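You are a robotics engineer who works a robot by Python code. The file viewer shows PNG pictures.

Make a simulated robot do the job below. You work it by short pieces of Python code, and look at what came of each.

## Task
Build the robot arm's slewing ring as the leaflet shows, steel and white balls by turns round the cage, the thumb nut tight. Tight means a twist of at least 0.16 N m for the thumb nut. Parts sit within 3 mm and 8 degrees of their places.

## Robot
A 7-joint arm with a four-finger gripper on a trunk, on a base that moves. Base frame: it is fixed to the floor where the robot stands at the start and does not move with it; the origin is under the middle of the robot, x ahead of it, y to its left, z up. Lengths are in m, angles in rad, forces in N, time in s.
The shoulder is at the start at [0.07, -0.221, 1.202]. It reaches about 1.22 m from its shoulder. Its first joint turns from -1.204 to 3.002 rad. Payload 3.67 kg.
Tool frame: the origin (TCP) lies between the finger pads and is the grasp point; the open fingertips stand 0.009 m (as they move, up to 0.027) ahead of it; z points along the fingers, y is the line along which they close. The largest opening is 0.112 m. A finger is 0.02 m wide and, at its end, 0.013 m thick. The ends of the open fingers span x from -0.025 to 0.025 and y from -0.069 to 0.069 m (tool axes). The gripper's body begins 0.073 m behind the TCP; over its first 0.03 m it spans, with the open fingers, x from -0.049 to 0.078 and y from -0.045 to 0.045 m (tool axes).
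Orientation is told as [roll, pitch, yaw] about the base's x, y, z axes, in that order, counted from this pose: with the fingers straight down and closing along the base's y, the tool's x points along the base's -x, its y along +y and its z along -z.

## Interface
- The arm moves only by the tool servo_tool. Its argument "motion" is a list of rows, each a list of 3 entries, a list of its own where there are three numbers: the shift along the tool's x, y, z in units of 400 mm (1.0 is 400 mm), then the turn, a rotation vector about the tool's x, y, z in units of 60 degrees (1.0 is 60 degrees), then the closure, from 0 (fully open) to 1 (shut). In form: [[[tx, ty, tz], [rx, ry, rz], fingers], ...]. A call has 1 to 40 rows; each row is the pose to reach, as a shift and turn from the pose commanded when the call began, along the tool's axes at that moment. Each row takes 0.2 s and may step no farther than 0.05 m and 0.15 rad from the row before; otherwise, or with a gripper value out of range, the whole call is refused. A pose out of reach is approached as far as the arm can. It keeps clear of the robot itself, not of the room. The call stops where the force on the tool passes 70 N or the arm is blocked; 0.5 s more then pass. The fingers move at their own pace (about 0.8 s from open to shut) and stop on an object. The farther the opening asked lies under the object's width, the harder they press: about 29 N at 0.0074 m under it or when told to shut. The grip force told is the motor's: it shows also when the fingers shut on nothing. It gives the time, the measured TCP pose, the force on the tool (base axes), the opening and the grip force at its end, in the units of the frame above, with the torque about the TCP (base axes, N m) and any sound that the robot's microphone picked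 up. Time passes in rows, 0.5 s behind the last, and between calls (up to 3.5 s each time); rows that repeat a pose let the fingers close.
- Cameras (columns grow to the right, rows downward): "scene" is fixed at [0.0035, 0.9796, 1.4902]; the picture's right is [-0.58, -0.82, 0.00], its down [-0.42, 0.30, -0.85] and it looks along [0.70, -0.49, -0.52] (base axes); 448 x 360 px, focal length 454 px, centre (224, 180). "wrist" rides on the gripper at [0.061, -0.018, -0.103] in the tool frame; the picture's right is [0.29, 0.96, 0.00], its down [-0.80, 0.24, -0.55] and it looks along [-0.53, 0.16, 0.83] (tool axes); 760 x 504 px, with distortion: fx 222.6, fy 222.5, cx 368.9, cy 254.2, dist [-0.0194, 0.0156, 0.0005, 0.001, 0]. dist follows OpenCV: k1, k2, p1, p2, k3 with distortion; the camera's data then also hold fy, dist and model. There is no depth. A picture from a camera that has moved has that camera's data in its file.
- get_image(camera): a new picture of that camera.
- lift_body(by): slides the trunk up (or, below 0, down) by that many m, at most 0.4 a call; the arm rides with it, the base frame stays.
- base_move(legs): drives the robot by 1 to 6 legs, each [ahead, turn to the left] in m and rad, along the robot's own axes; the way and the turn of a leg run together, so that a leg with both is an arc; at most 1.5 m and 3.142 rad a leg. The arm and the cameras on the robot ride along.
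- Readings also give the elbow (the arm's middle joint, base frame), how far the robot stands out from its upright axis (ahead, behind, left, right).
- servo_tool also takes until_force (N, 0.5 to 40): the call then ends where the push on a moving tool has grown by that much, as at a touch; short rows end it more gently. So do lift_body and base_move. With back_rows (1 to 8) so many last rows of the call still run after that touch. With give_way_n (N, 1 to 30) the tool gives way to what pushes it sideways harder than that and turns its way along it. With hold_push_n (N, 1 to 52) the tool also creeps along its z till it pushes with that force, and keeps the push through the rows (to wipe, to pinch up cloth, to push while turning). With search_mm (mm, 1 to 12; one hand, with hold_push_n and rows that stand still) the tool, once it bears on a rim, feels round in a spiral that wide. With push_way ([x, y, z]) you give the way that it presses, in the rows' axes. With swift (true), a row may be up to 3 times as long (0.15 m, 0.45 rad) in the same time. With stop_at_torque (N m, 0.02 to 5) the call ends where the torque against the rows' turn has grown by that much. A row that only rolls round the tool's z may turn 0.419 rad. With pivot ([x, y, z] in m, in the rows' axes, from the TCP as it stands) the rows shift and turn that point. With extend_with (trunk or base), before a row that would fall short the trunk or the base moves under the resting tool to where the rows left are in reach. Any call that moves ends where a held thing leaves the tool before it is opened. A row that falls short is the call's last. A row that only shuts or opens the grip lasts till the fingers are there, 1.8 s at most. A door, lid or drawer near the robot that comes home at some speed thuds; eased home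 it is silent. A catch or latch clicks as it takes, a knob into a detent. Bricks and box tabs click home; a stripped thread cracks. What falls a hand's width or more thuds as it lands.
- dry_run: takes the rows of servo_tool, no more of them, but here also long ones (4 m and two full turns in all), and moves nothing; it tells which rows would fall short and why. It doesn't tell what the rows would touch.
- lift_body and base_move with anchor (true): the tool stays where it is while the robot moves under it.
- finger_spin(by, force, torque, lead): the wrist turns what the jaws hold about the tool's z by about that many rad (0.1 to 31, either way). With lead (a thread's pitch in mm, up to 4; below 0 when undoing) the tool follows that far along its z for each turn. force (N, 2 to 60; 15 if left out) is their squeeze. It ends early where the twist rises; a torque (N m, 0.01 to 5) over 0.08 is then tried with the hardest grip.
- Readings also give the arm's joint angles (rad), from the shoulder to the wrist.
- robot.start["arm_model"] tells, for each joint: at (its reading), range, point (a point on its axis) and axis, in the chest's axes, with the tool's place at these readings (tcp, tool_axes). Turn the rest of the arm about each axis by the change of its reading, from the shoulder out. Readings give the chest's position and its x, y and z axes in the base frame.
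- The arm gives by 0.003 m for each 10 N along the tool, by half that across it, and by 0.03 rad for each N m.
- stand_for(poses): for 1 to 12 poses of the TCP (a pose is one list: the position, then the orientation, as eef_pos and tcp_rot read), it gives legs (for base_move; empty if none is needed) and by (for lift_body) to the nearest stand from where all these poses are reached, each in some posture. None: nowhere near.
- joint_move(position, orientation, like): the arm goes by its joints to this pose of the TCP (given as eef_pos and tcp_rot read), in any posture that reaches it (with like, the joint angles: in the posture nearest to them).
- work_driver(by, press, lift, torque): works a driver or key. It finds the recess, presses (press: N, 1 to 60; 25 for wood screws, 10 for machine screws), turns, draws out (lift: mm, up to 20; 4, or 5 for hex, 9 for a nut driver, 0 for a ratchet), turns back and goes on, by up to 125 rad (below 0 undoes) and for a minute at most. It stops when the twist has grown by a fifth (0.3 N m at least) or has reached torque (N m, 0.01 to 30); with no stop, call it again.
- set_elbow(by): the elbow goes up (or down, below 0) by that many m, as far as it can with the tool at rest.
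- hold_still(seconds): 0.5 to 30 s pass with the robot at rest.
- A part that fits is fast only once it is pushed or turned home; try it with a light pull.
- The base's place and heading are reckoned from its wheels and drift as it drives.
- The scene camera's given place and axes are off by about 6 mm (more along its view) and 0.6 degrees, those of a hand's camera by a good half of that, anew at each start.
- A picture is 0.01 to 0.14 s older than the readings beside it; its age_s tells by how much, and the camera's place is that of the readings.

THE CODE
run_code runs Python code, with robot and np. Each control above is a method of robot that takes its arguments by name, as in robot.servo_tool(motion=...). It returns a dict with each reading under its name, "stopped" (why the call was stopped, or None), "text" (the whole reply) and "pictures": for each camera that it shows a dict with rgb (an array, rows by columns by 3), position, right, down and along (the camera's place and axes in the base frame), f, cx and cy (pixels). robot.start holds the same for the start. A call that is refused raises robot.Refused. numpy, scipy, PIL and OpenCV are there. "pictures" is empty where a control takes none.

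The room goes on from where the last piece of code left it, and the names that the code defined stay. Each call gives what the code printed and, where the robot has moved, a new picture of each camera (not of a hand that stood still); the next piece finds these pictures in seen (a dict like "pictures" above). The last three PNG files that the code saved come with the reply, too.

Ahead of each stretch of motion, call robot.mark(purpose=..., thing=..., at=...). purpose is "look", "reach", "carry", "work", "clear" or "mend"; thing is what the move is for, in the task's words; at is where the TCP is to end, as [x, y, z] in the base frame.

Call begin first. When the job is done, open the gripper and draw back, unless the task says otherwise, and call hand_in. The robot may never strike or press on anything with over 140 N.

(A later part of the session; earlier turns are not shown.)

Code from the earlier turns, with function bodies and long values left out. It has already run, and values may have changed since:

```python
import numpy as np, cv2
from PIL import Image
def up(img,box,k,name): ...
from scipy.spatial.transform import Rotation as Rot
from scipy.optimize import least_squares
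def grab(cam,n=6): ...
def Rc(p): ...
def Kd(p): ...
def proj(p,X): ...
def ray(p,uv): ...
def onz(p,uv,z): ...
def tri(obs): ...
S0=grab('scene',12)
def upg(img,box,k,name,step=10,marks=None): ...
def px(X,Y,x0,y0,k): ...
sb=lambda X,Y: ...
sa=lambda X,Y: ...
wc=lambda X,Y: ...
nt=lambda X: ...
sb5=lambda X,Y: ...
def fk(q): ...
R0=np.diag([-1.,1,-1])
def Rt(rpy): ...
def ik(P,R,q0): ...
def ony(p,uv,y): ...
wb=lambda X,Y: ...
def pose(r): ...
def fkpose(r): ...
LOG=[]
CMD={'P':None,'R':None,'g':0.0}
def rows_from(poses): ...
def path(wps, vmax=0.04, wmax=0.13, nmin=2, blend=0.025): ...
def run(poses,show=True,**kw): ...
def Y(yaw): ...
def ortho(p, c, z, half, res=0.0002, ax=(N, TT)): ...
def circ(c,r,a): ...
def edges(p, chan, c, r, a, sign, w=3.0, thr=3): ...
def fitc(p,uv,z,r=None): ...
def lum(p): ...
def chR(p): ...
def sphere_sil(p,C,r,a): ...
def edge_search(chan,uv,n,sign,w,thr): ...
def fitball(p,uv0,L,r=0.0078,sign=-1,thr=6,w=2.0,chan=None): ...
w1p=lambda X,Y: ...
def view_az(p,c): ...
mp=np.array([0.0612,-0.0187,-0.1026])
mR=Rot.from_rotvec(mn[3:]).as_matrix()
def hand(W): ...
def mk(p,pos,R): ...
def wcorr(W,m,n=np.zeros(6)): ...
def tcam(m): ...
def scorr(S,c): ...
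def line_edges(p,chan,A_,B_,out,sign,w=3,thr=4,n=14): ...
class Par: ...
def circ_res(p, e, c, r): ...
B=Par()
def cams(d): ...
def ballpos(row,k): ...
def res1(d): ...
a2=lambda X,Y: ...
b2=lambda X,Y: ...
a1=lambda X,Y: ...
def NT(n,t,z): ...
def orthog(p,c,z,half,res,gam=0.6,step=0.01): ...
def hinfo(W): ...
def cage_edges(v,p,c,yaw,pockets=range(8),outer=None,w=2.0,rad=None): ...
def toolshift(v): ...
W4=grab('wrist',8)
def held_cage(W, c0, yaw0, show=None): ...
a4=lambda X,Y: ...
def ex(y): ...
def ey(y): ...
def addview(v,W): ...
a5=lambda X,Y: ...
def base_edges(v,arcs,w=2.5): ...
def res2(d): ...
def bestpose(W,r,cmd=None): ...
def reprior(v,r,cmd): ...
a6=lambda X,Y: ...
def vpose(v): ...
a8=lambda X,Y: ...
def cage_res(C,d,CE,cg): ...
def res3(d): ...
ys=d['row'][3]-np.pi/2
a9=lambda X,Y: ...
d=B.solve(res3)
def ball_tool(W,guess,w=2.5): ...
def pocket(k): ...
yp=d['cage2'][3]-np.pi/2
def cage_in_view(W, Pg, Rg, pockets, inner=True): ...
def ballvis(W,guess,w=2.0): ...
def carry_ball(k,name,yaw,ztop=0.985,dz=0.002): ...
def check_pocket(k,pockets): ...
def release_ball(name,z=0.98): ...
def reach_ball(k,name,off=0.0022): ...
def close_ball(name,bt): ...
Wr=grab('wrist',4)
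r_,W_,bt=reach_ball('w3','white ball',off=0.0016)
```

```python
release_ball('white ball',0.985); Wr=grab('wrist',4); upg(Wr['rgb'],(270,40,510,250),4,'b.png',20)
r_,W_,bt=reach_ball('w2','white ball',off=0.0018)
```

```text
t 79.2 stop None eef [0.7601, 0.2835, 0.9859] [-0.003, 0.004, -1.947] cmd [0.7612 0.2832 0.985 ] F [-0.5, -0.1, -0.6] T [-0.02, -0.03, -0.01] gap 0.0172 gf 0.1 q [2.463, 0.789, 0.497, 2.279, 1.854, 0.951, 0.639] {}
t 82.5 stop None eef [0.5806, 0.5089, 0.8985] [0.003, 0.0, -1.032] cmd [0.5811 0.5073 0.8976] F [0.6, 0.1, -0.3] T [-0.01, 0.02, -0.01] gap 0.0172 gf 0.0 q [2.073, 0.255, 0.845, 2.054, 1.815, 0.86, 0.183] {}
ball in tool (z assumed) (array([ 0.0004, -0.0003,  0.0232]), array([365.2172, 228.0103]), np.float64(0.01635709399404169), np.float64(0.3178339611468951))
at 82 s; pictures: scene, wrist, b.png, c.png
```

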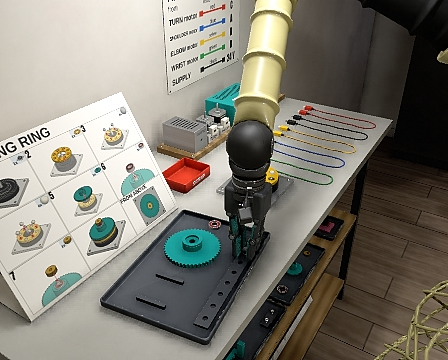

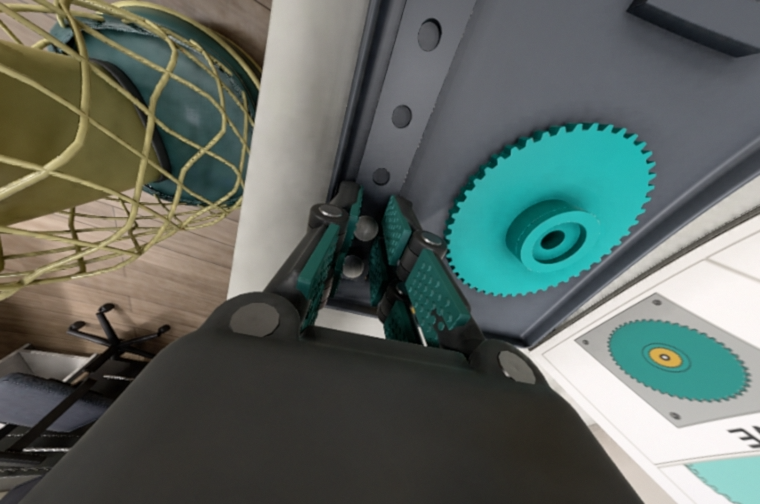

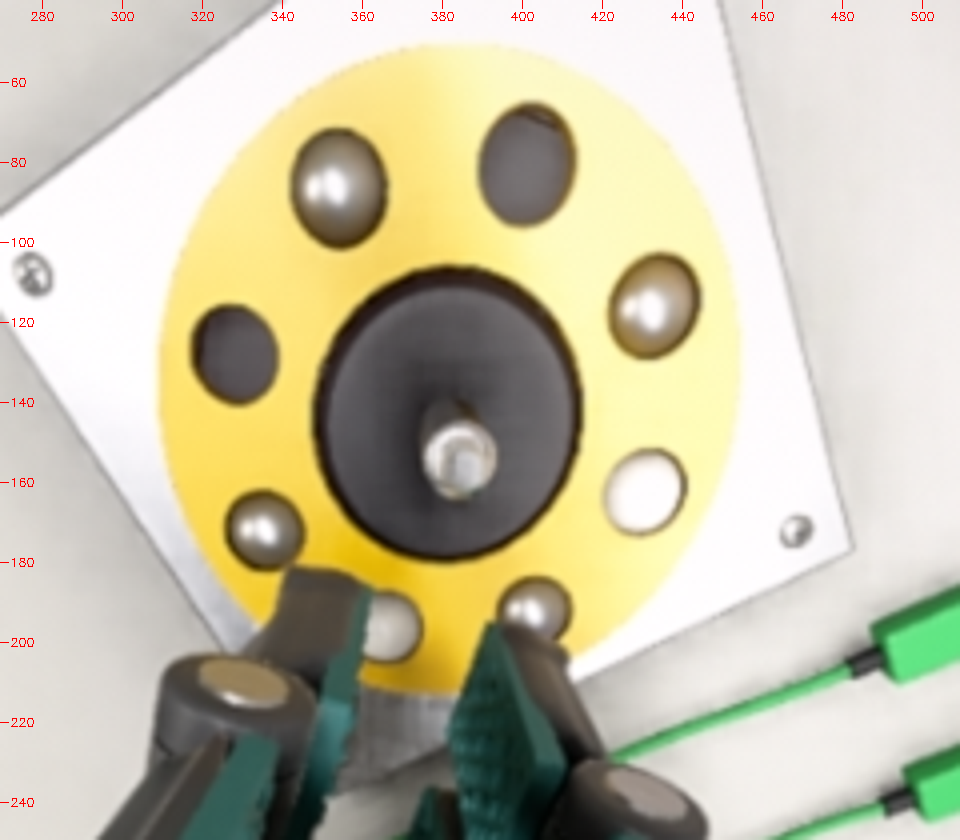

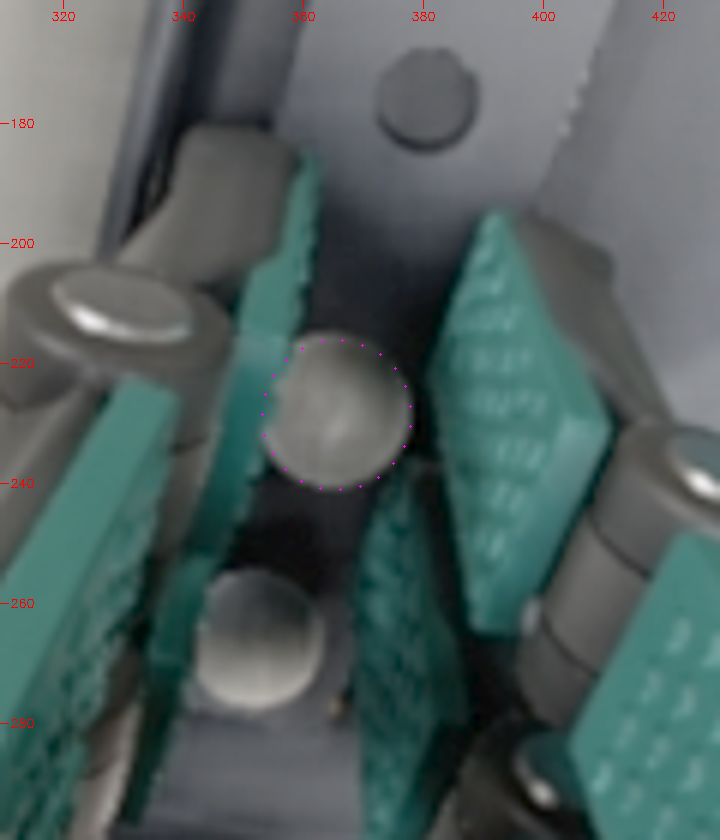

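```python
Ww2=grab('wrist',10); Lw2=LOG[-1]
close_ball('white ball',bt); carry_ball(1,'white ball',yp-np.pi/4,ztop=0.98,dz=0.002)
Wc=grab('wrist',6)
def overlay(W):
    Pg,Rg=bestpose(W,LOG[-1],(CMD['P'],CMD['R'])); m=d['m']; q=mk(W,Pg+Rg@(mp+m[:3]),Rg@Rot.from_rotvec(m[3:]).as_matrix()@mR)
    bb=d['base']; mk_=[proj(q,circ(pocket(j),0.008,np.linspace(0,6.28,20))) for j in range(8)]+[proj(q,[np.r_[bb[:2],d['bz'][2]]+d['br'][1]*(sx*ex(bb[2])+sy*ey(bb[2])) for sx in (1,-1) for sy in (1,-1)]),proj(q,circ(np.r_[bb[:2],d['bz'][3]],.003,np.linspace(0,6.28,12))),proj(q,circ(d['cage2'][:3],.056,np.linspace(0,6.28,60)))]
    upg((255*(W['rgb']/255.)**.7).astype(np.uint8),(240,110,520,340),4,'a.png',20,marks=np.concatenate(mk_)); return Pg
print(pocket(1)-overlay(Wc))
```

```text
t 83.2 stop None eef [0.5802, 0.5079, 0.898] [0.003, 0.0, -1.032] cmd [0.5811 0.5073 0.8976] F [0.9, -0.3, 0.2] T [0.0, 0.0, 0.01] gap 0.0121 gf 10.9 q [2.075, 0.255, 0.845, 2.058, 1.815, 0.86, 0.183] {}
t 86.3 stop None eef [0.79, 0.3603, 0.9294] [0.001, -0.001, -1.948] cmd [0.7922 0.3613 0.9286] F [-0.1, -0.4, -0.6] T [0.01, 0.01, 0.02] gap 0.0121 gf 10.7 q [2.264, 0.648, 0.564, 2.094, 1.859, 0.878, 0.632] {}
  cam/eef/fk - cmd [array([-2.4, -0.4, -0.2]), array([-2.2, -1. ,  0.8]), array([-0.1,  0.4,  0.4])]
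[ 0.0011  0.0003 -0.0293]
at 86 s; pictures: scene, wrist, a.png
```

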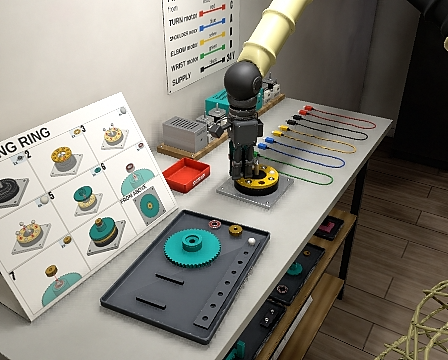

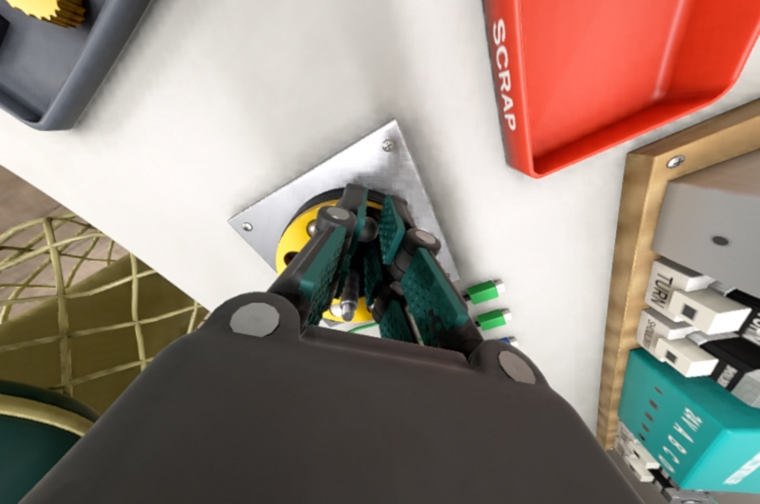

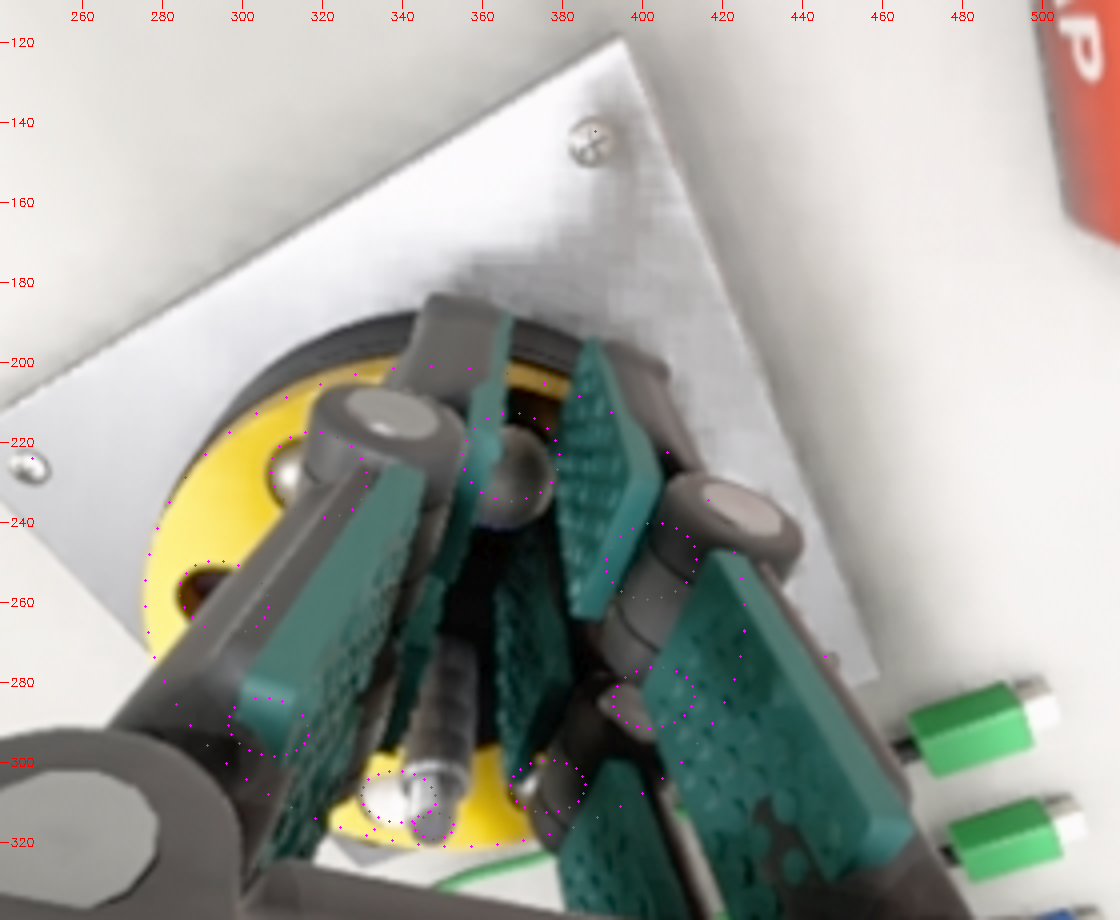

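```python
release_ball('white ball',0.97); Wr=grab('wrist',4); upg(Wr['rgb'],(240,110,480,320),4,'b.png',20)
r_,W_,bt=reach_ball('w1','white ball',off=0.0018)
```

```text
t 87.9 stop None eef [0.7908, 0.3605, 0.9725] [-0.001, 0.001, -1.946] cmd [0.7922 0.3613 0.97  ] F [0.4, -0.9, 0.3] T [0.03, 0.02, 0.02] gap 0.0172 gf 0.0 q [2.327, 0.672, 0.588, 2.1, 1.92, 0.939, 0.592] {}
t 90.8 stop None eef [0.5972, 0.4807, 0.8989] [-0.001, -0.001, -1.04] cmd [0.5974 0.4798 0.8976] F [0.3, -0.2, 0.1] T [0.0, 0.0, -0.02] gap 0.0177 gf 0.1 q [2.089, 0.311, 0.822, 2.103, 1.787, 0.86, 0.183] {}
ball in tool (z assumed) (array([ 0.001 , -0.0004,  0.0232]), array([365.3258, 227.1556]), np.float64(0.016318371426973188), np.float64(0.20672922401812527))
at 91 s; pictures: scene, wrist, b.png, c.png
```

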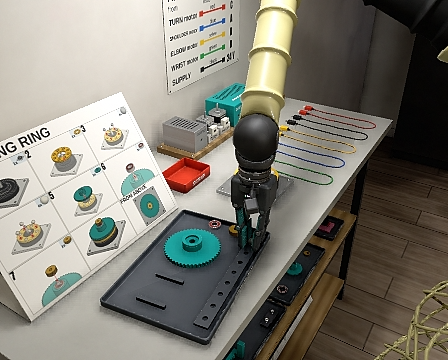

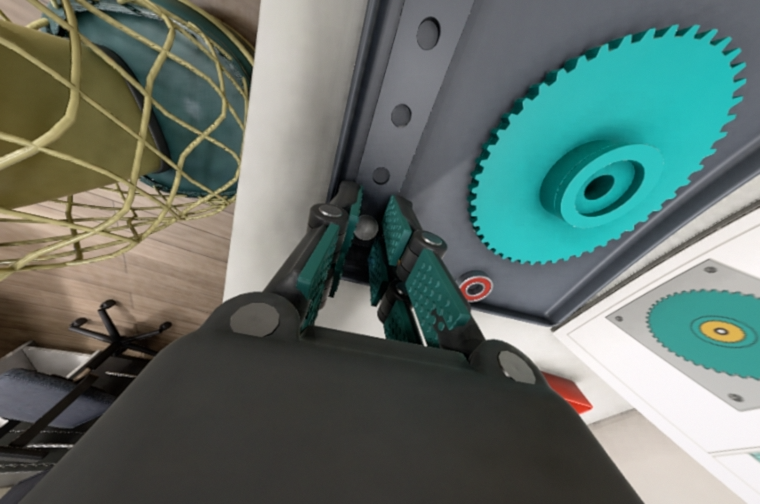

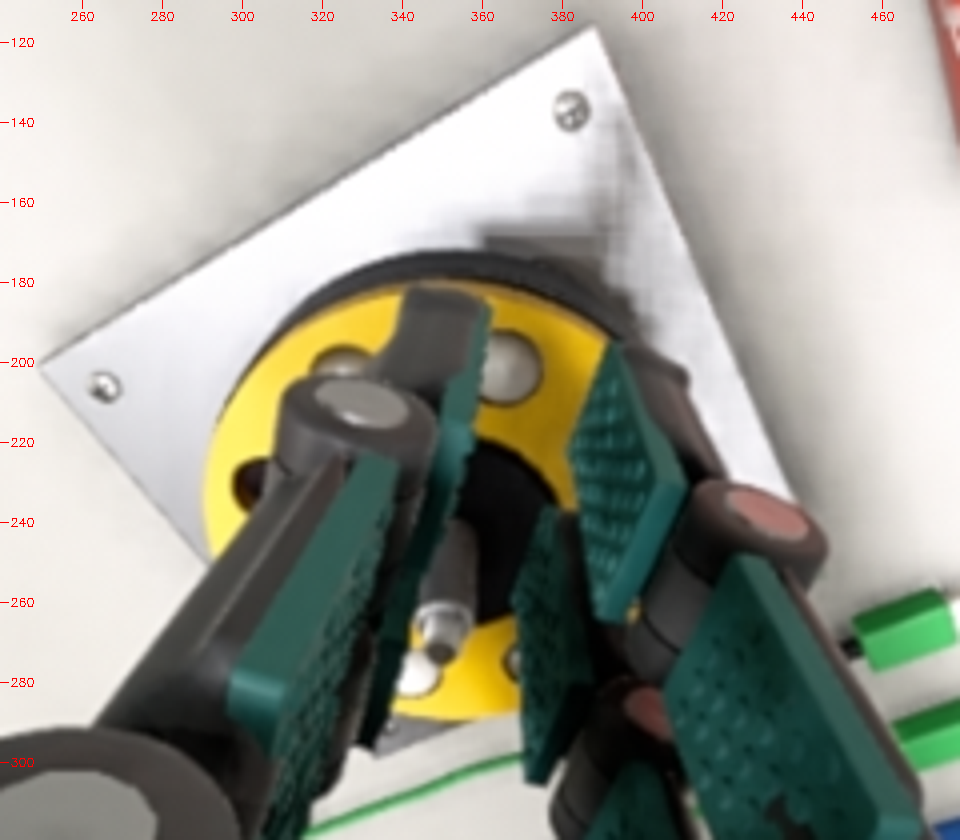

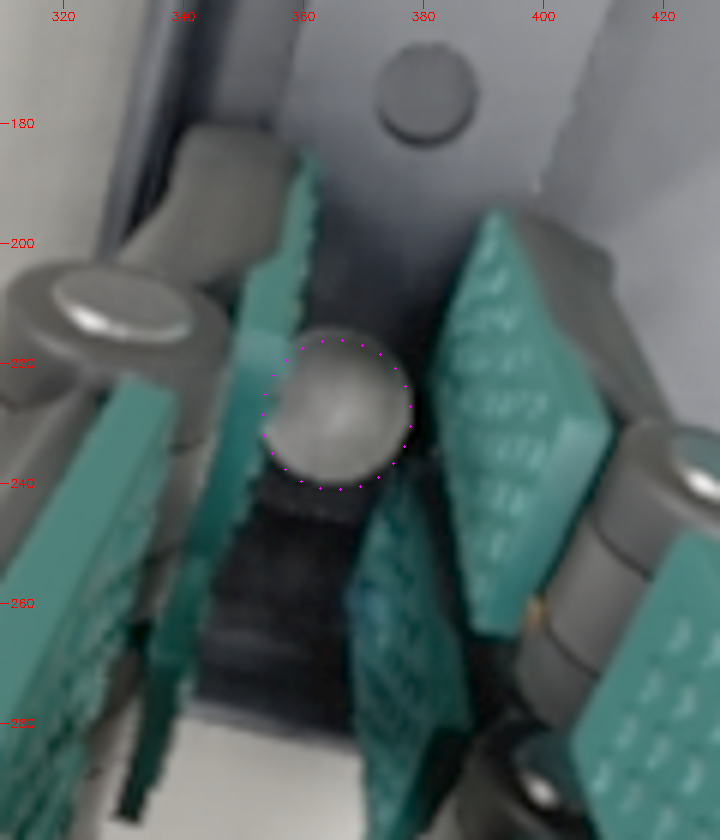

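```python
Ww1=grab('wrist',10); Lw1=LOG[-1]
close_ball('white ball',bt); carry_ball(3,'white ball',yp+np.pi/4,ztop=0.965,dz=0.002)
Wc=grab('wrist',6); print(pocket(3)-overlay(Wc))
```

```text
t 92.3 stop None eef [0.5951, 0.4802, 0.8984] [-0.001, -0.001, -1.04] cmd [0.5968 0.4804 0.8976] F [0.6, 0.0, 0.9] T [0.01, -0.02, 0.04] gap 0.012 gf 11.0 q [2.087, 0.309, 0.822, 2.103, 1.785, 0.859, 0.185] {}
t 94.9 stop None eef [0.739, 0.3378, 0.929] [0.004, 0.0, -0.382] cmd [0.7377 0.3378 0.9286] F [0.2, 0.3, -0.6] T [0.01, 0.01, -0.01] gap 0.012 gf 11.0 q [2.182, 0.761, 0.719, 2.224, 1.702, 1.004, -0.759] {}
  cam/eef/fk - cmd [array([-1.4,  0.4, -0. ]), array([1.3, 0. , 0.4]), array([0.4, 0.3, 0.9])]
[-0.0002 -0.0001 -0.0293]
at 95 s; pictures: scene, wrist, a.png
```

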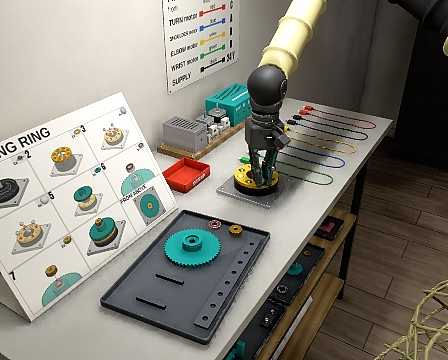

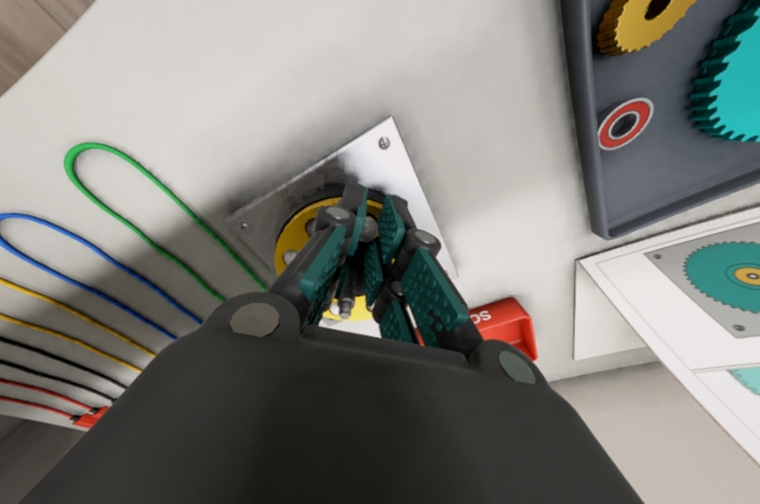

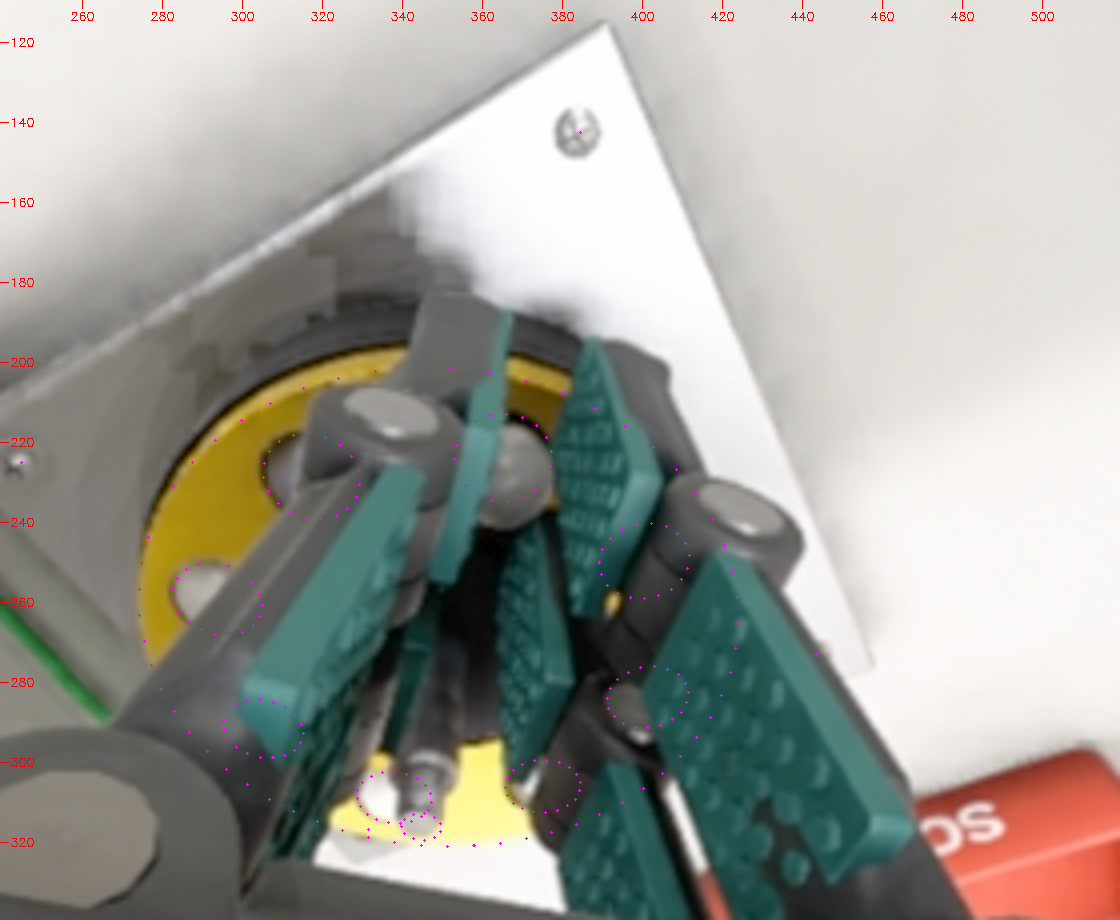

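```python
Wk3=Wc; Lk3=LOG[-1]
release_ball('white ball',0.975); Wr=grab('wrist',8); Lr=LOG[-1]; Sr=grab('scene',8)
upg(Sr['rgb'],(220,140,295,210),10,'a.png')
def camof(W,L):
    Pg,Rg=bestpose(W,L,None); Pg=(Pg*3.5+L['cmdP']*2)/5.5; m=d['m']; return mk(W,Pg+Rg@(mp+m[:3]),Rg@Rot.from_rotvec(m[3:]).as_matrix()@mR)
cw1=camof(Ww1,Lw1); cw2=camof(Ww2,Lw2); c4=camof(W4,LOG[2]); C=cams(B.v)
ims=[orthog(c,NT(0.862,0.175,0),0.893,(0.03,0.03),0.0001,0.8,0.005) for c in (cw1,cw2,c4,C['W5'])]
Image.fromarray(np.vstack([np.hstack(ims[:2]),np.hstack(ims[2:])])).save('b.png')
upg(Wr['rgb'],(240,110,480,320),4,'c.png',20)
```

```text
t 96.8 stop None eef [0.7366, 0.3388, 0.9759] [0.004, 0.0, -0.381] cmd [0.7377 0.3378 0.975 ] F [0.3, 0.3, -0.1] T [0.02, -0.02, 0.03] gap 0.0177 gf 0.1 q [2.251, 0.782, 0.749, 2.229, 1.787, 1.061, -0.801] {}
at 97 s; pictures: scene, wrist, a.png, b.png, c.png
```

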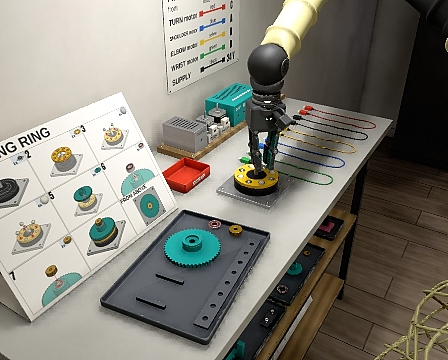

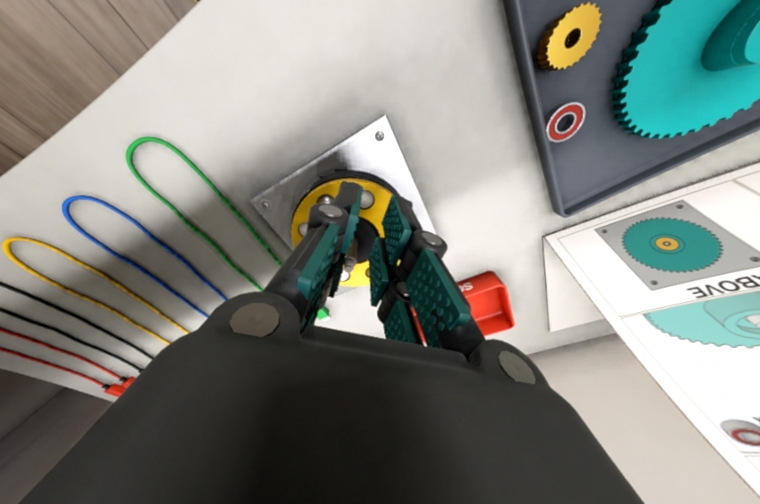

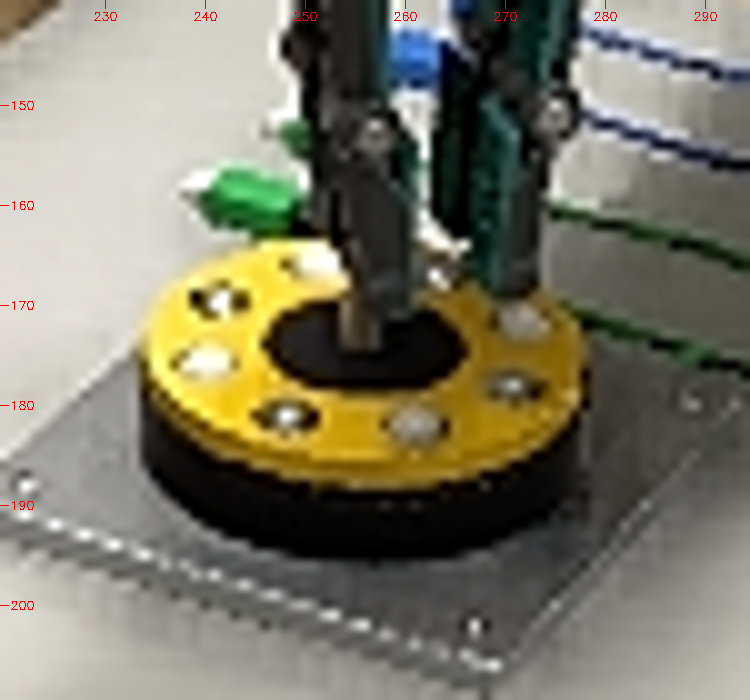

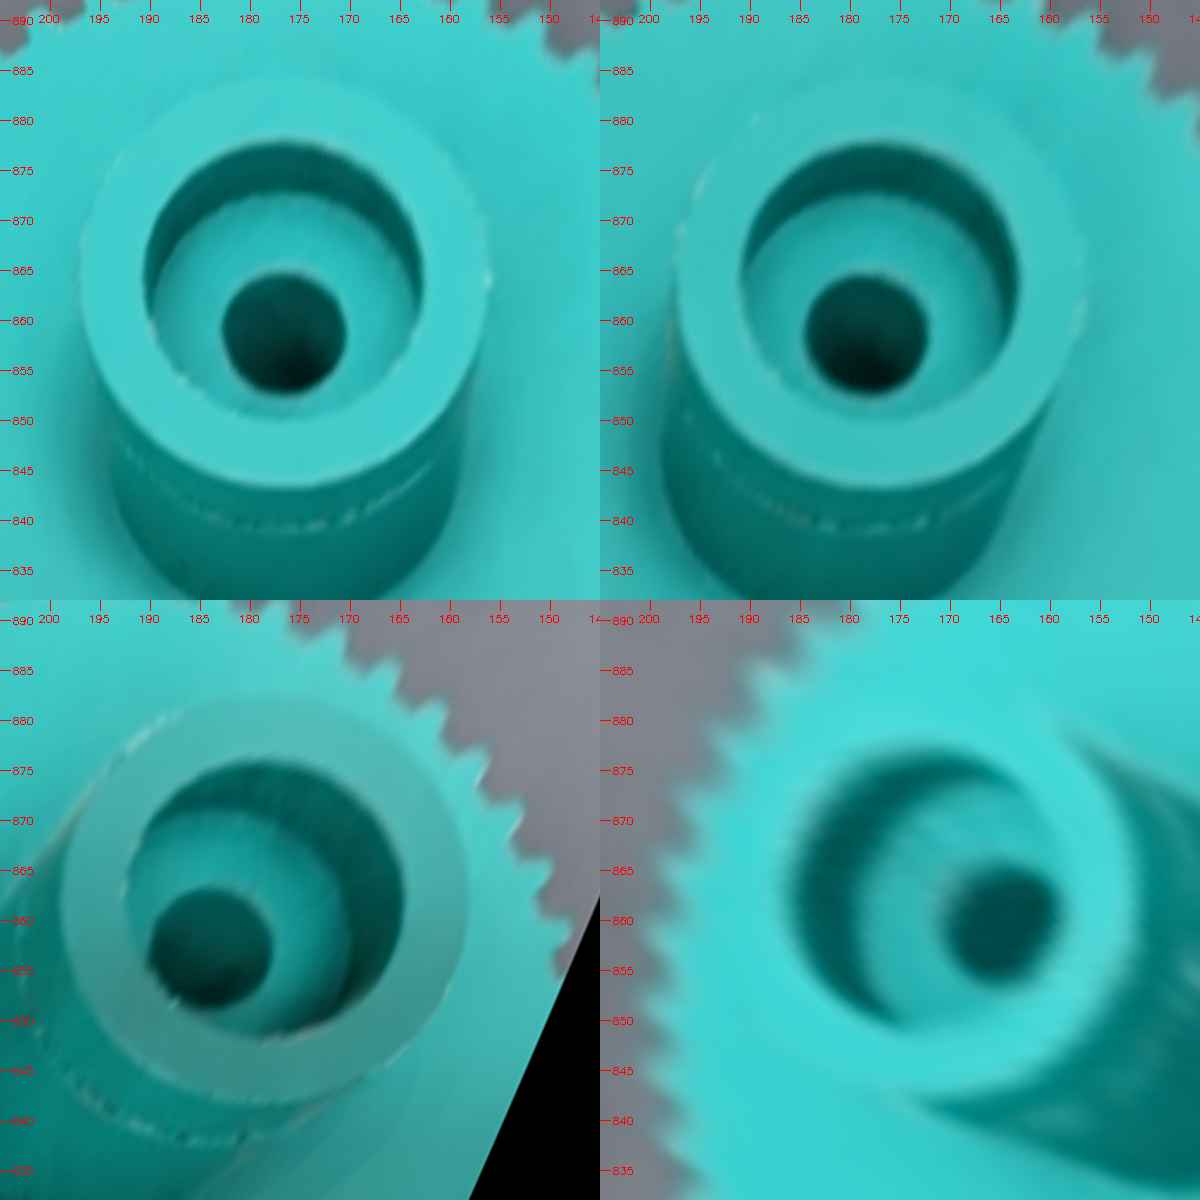

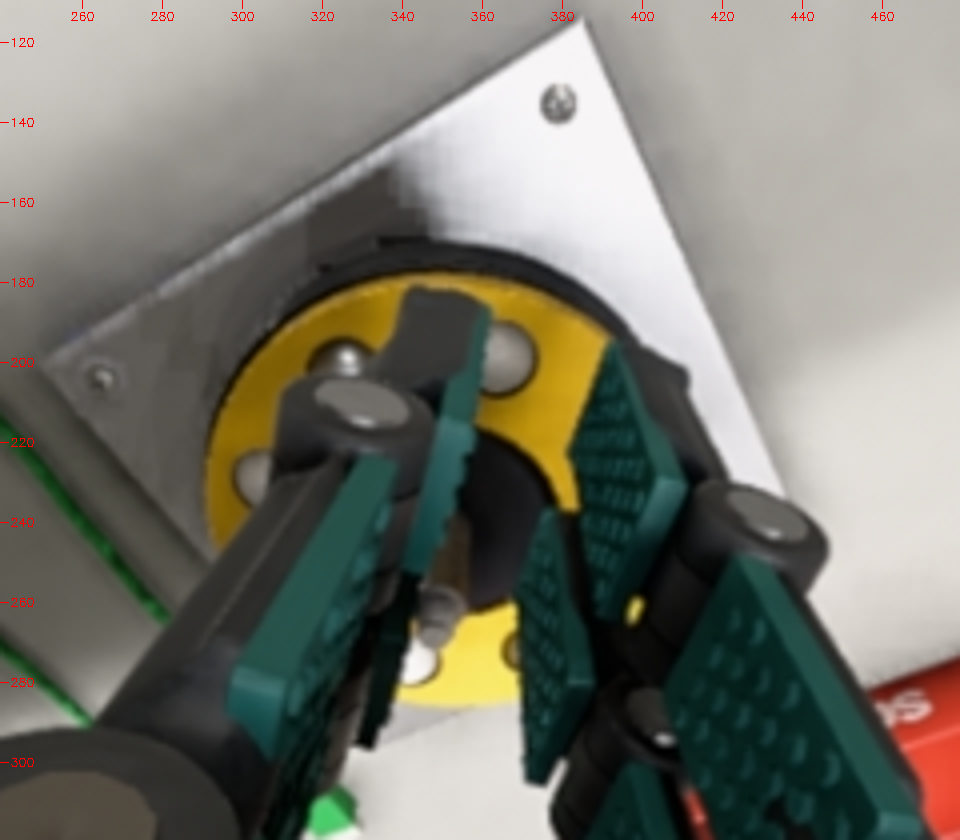

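```python
def shift(A,Bm,box):
    x0,y0,x1,y1=box; a=lum(A)[y0:y1,x0:x1].astype(np.float32); b=lum(Bm)[y0:y1,x0:x1].astype(np.float32)
    M=np.eye(2,3,dtype=np.float32); cv2.findTransformECC(a,b,M,cv2.MOTION_TRANSLATION,(3,100,1e-6),None,3); return M[:,2]
for nme,box in {'trayBL':(95,285,125,315),'gear':(175,228,215,258),'brg':(205,216,224,231),'nut':(226,222,246,238),'leaflet':(60,150,130,230)}.items(): print(nme,shift(S0,Sr,box))
cr=camof(Wr,Lr); ck3=camof(Wk3,Lk3)
def chG(p): return p['rgb'][...,1].astype(float)
def fit_multi(specs,x0,sig=0.0007,iters=3,w0=3.5):
    # specs: (cam, chan, ri, zi, a0, a1, n, sign); x = cx, cy, z..., r...
    x=np.array(x0,float); cs=[]
    for sp in specs:
        if not any(sp[0] is c for c in cs): cs.append(sp[0])
    idx=lambda c:[i for i,cc in enumerate(cs) if cc is c][0]
    y=np.r_[x,np.zeros(3*len(cs))]; n=len(x)
    cam=lambda y,c:mk(c,c['position']+y[n+3*idx(c):n+3*idx(c)+3],Rc(c))
    for it in range(iters):
        E=[]
        for c,ch,ri,zi,a0,a1_,k,sg in specs:
            q=cam(y,c); cc=np.r_[y[:2],y[zi]]; E.append(edges(q,ch(c),cc,y[ri],view_az(q,cc)+np.linspace(a0,a1_,k),sg,w=w0 if it==0 else 1.5,thr=3))
        def f(y):
            o=[circ_res(cam(y,sp[0]),e,np.r_[y[:2],y[sp[3]]],y[sp[2]])/0.4 for sp,e in zip(specs,E) if len(e)>2]
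            return np.concatenate(o+[y[n:]/sig,(y[:n]-x)/0.004])
        o=least_squares(f,y,loss='soft_l1',x_scale=1e-3); y=o.x
    return y[:n],y[n:].reshape(-1,3),np.median(np.abs(o.fun))*0.4,[len(e) for e in E]
pi=np.pi; g0=NT(0.8655,0.176,0)
sp=[]
for c in (cw1,cw2): sp+=[(c,chG,5,2,-1.2,1.2,24,1),(c,chG,4,2,pi-1.2,pi+1.2,24,-1),(c,chG,6,3,0,2*pi,24,1),(c,chG,4,7,pi-1.0,pi+1.0,16,1)]
G=fit_multi(sp,[g0[0],g0[1],0.891,0.885,0.0205,0.014,0.0064,0.872]); print('gear',G,nt(G[0][:3]))
b0=NT(0.857,0.081,0)
sp=[(c,chR,3,2,0,2*pi,30,-1) for c in (cr,ck3)]+[(cw1,chR,3,2,-1.2,.8,12,-1)]
Bg=fit_multi(sp,[b0[0],b0[1],0.870,0.0138],w0=6); print('brg',Bg,nt(Bg[0][:3]))
ims=[orthog(c,NT(0.83,0.085,0),0.871,(0.055,0.03),0.00012,0.7,0.005) for c in (cr,ck3,C['W2'])]
Image.fromarray(np.hstack(ims)).save('a.png')
```

```text
trayBL [-1.4429 -0.2203]
gear [-0.7099  0.0967]
brg [-0.6769  0.1656]
nut [-0.6678  0.2727]
leaflet [ 0.0016 -0.0017]
gear (array([0.6581, 0.5903, 0.8906, 0.886 , 0.0207, 0.0145, 0.0065, 0.8732]), array([[ 0.0002, -0.0001, -0.0002],
       [-0.0002,  0.    ,  0.0001]]), np.float64(0.08855394525091505), [24, 24, 24, 16, 24, 24, 24, 16]) [[0.8662 0.1766 0.8906]]
brg (array([0.6978, 0.5055, 0.8699, 0.0139]), array([[ 0.0003,  0.0004, -0.    ],
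       [-0.0001, -0.0003,  0.0002],
       [-0.0001, -0.0002, -0.0001]]), np.float64(0.09828399967827461), [30, 30, 10]) [[0.8576 0.0834 0.8699]]
at 97 s; pictures: a.png
```

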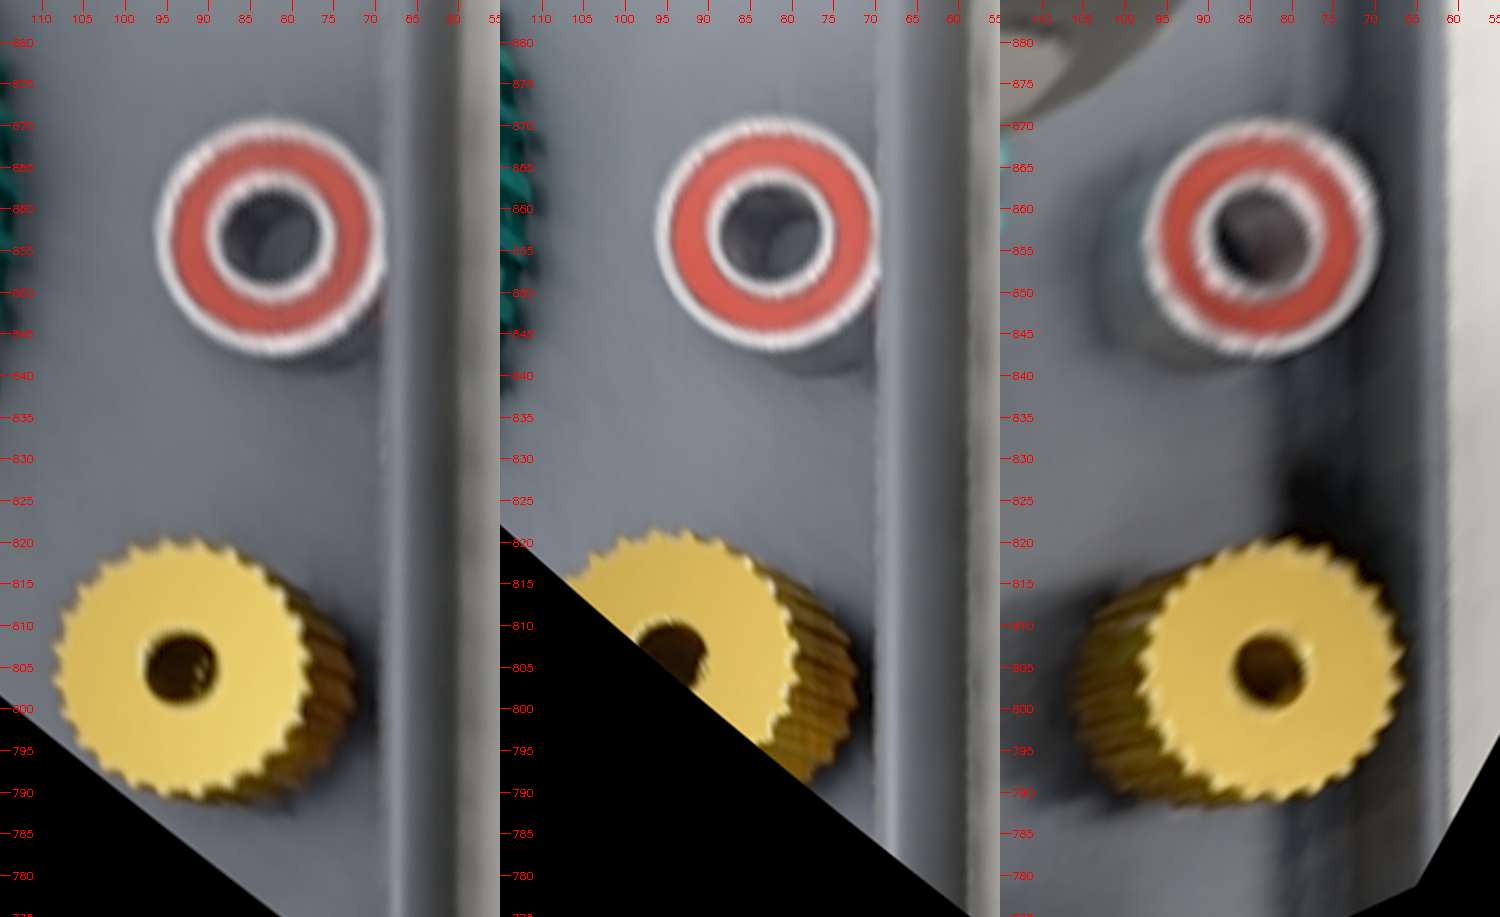

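```python
tc=tcam(d['m'])
def onx(p,uv,x):
    v=ray(p,uv); t=(x-p['position'][0])/v[:,0]; return p['position']+v*t[:,None]
K={112:[wb(163,150),wb(1316,449)],107.3:[(181.5,190.5),(538.5,285)],20.3:[a9(219,364),a9(868,537)],12.3:[px(226,438,310,160,8),(424.3,239.6)],'piv':[wb(433,538),wb(1220,685)]}
for x in (0.026,0.028):
    for k,v in K.items(): print(x,k,onx(tc,v,x)[:,1:].ravel()*1000)
```

```text
0.026 112 [-68.9658 -39.0826  68.1662 -38.849 ]
0.026 107.3 [-65.6581 -36.938   64.5637 -37.5604]
0.026 20.3 [-23.3148 -22.8386  23.0436 -21.8153]
0.026 12.3 [-18.5795 -23.6032  17.7129 -25.0103]
0.026 piv [-28.1335 -76.8134  28.0554 -76.9674]
0.028 112 [-66.1732 -42.6074  63.4983 -42.3865]
0.028 107.3 [-63.0454 -40.5795  60.0918 -41.168 ]
0.028 20.3 [-23.0058 -27.2471  20.8306 -26.2795]
0.028 12.3 [-18.5281 -27.9702  15.7899 -29.3007]
0.028 piv [-27.5623 -78.2856  25.5697 -78.4311]
at 97 s; pictures: none, as the robot has not moved
```

```python
gx=G[0]; gc=np.r_[gx[:2],0.9032]; gG=1-0.054/0.112
robot.mark(purpose='reach',thing='gear',at=[float(x) for x in gc])
P=CMD['P']; m=P*0.15+gc*0.85; m[2]=0.972
pp=path([(m,Y(ys),gG),(gc+[0,0,0.04],Y(ys),gG),(gc+[0,0,0.010],Y(ys),gG)],vmax=0.042,blend=0.03)+[(gc+[0,0,z],Y(ys),gG) for z in (0.004,0.0)]
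r=run(pp); Wg=grab('wrist',10); Lg=LOG[-1]
def zup(W):
    m=d['m']; return mk(W,R0@(mp+m[:3]),R0@Rot.from_rotvec(m[3:]).as_matrix()@mR)
def gear_in_hand(W,x0=(0,0,-0.0126),show='a.png'):
    p=zup(W); x=np.array(x0,float)
    spec=[(gx[5],0,-1.2,1.2,24,1),(gx[4],0,pi-.9,pi+.9,20,-1),(gx[6],gx[3]-gx[2],0,2*pi,24,1),(gx[4],gx[7]-gx[2],pi-.8,pi+.8,16,1)]
    for it in range(3):
        E=[edges(p,chG(p),x+[0,0,dz],r_,view_az(p,x)+np.linspace(a0,a1_,n),sg,w=3.5 if it==0 else 1.5,thr=2.5) for r_,dz,a0,a1_,n,sg in spec]
        o=least_squares(lambda x:np.concatenate([circ_res(p,e,x+[0,0,s_[1]],s_[0]) for s_,e in zip(spec,E) if len(e)>2]+[[(x[2]-x0[2])/0.001*0.3]]),x,loss='soft_l1',f_scale=.3,x_scale=1e-3); x=o.x
    upg((255*(W['rgb']/255.)**.7).astype(np.uint8),(290,160,450,310),7,show,20,marks=np.concatenate([proj(p,circ(x+[0,0,s_[1]],s_[0],np.linspace(0,2*pi,36))) for s_ in spec]))
    return x,np.median(np.abs(o.fun)),[len(e) for e in E]
gh=gear_in_hand(Wg); print(gh)
```

```text
t 99.3 stop None eef [0.6576, 0.5912, 0.9039] [0.002, -0.001, -1.042] cmd [0.6581 0.5903 0.9032] F [-0.7, 0.2, 0.0] T [0.0, 0.01, 0.01] gap 0.0533 gf 0.1 q [2.012, 0.239, 0.86, 1.789, 1.941, 0.939, -0.066] {}
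(array([ 0.0014,  0.0001, -0.0126]), np.float64(0.19323918429658576), [24, 18, 19, 8])
at 99 s; pictures: scene, wrist, a.png
```

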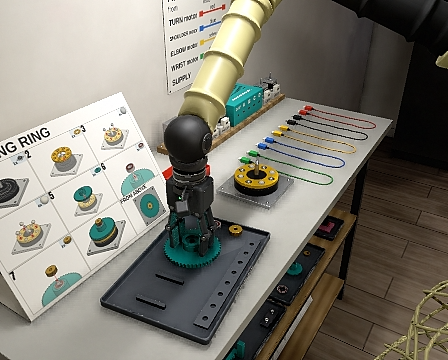

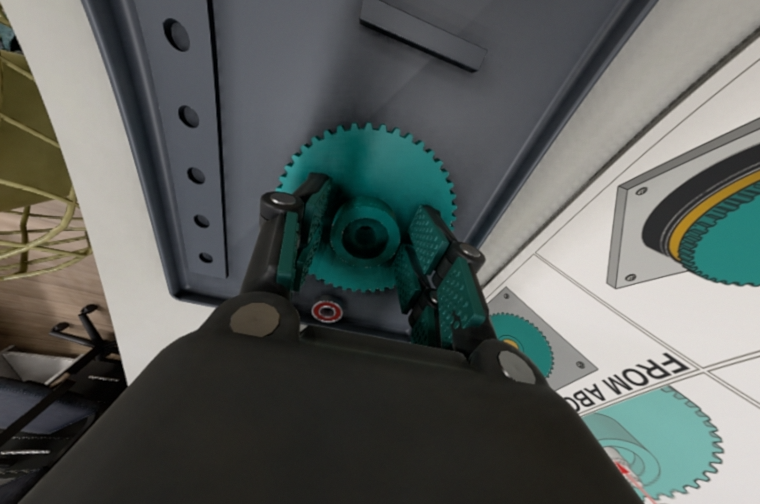

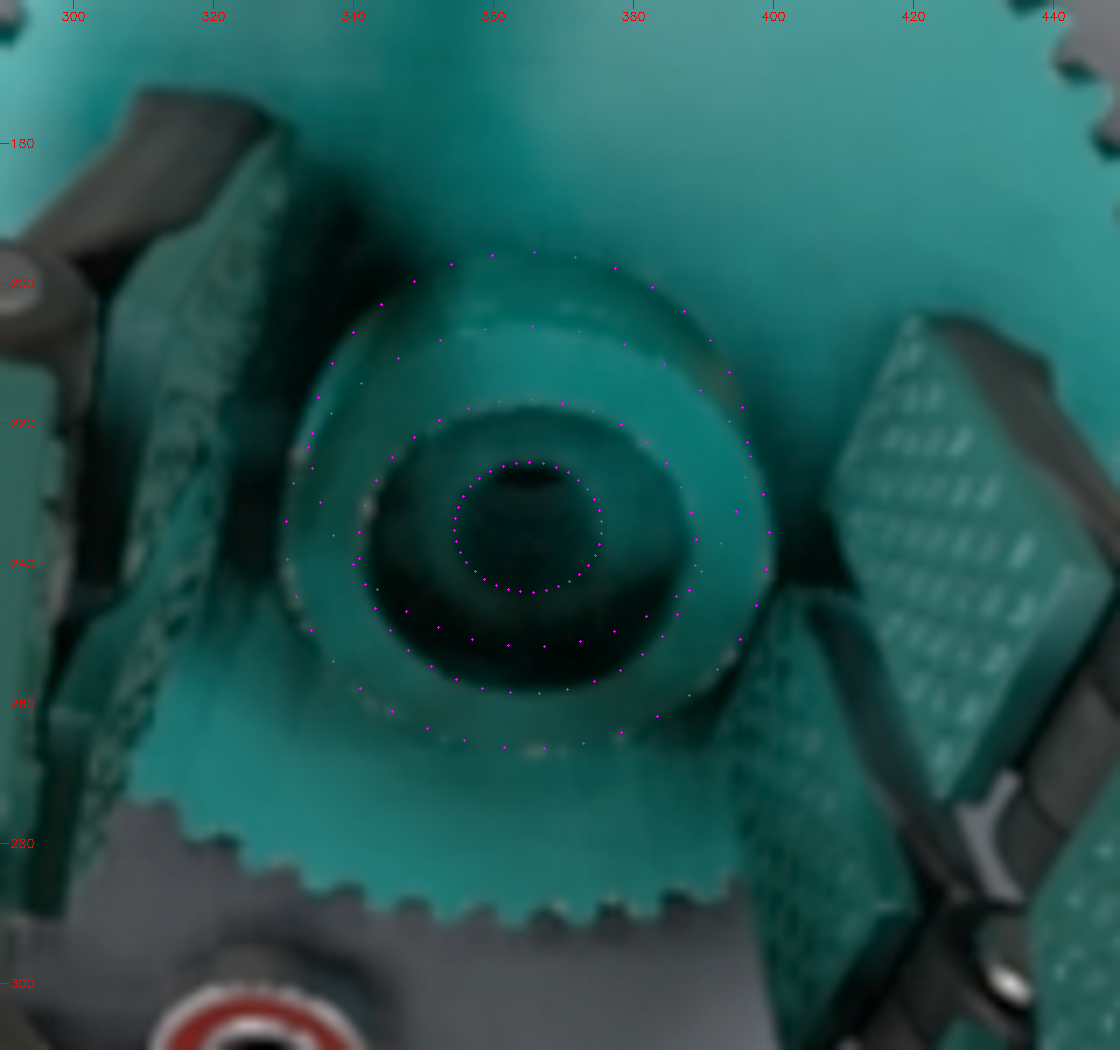

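```python
P=toolshift([-0.0013,0,0]); gh_=1-0.030/0.112
r=run([(P,Y(ys),gG),(P,Y(ys),gh_),(P,Y(ys),gh_)]); assert 0.035<r['finger_gap']<0.043
Wg2=grab('wrist',8); gh=gear_in_hand(Wg2,show='b.png'); print(gh)
post=np.r_[d['base'][:2],0]
tgt=post-gh[0][0]*ex(ys)-gh[0][1]*ey(ys); tgt[2]=0.989
robot.mark(purpose='carry',thing='gear',at=[float(tgt[0]),float(tgt[1]),0.944])
m1=P*0.8+tgt*0.2; m1[2]=1.0; m2=tgt.copy(); m2[2]=1.012
pp=path([(P+[0,0,0.05],Y(ys),gh_),(m1,Y(ys),gh_),(m2,Y(ys),gh_),(tgt+[0,0,0.003],Y(ys),gh_)],vmax=0.035,blend=0.02)+[(tgt,Y(ys),gh_)]
r=run(pp); Wg3=grab('wrist',10); Lg3=LOG[-1]; Sg3=grab('scene',8)
gh=gear_in_hand(Wg3,show='b.png'); print(gh)
upg(Sg3['rgb'],(215,110,300,210),9,'a.png')
```

```text
t 100.1 stop None eef [0.6564, 0.5897, 0.9038] [0.001, 0.001, -1.042] cmd [0.6588 0.5892 0.9032] F [-0.2, -0.8, 0.0] T [-0.01, 0.06, 0.02] gap 0.039 gf 26.2 q [2.012, 0.243, 0.86, 1.791, 1.941, 0.939, -0.068] {}
(array([ 0.0005, -0.0001, -0.0131]), np.float64(0.2066629638804156), [24, 15, 15, 11])
t 103.4 stop None eef [0.7765, 0.3223, 0.9896] [0.001, 0.001, -1.042] cmd [0.777  0.3222 0.989 ] F [0.5, -1.0, -1.8] T [0.01, 0.0, -0.04] gap 0.039 gf 25.9 q [2.334, 0.812, 0.663, 2.19, 1.843, 1.058, -0.264] {}
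(array([ 0.0004, -0.    , -0.0129]), np.float64(0.10030508198291059), [24, 20, 22, 16])
at 103 s; pictures: scene, wrist, b.png, a.png
```

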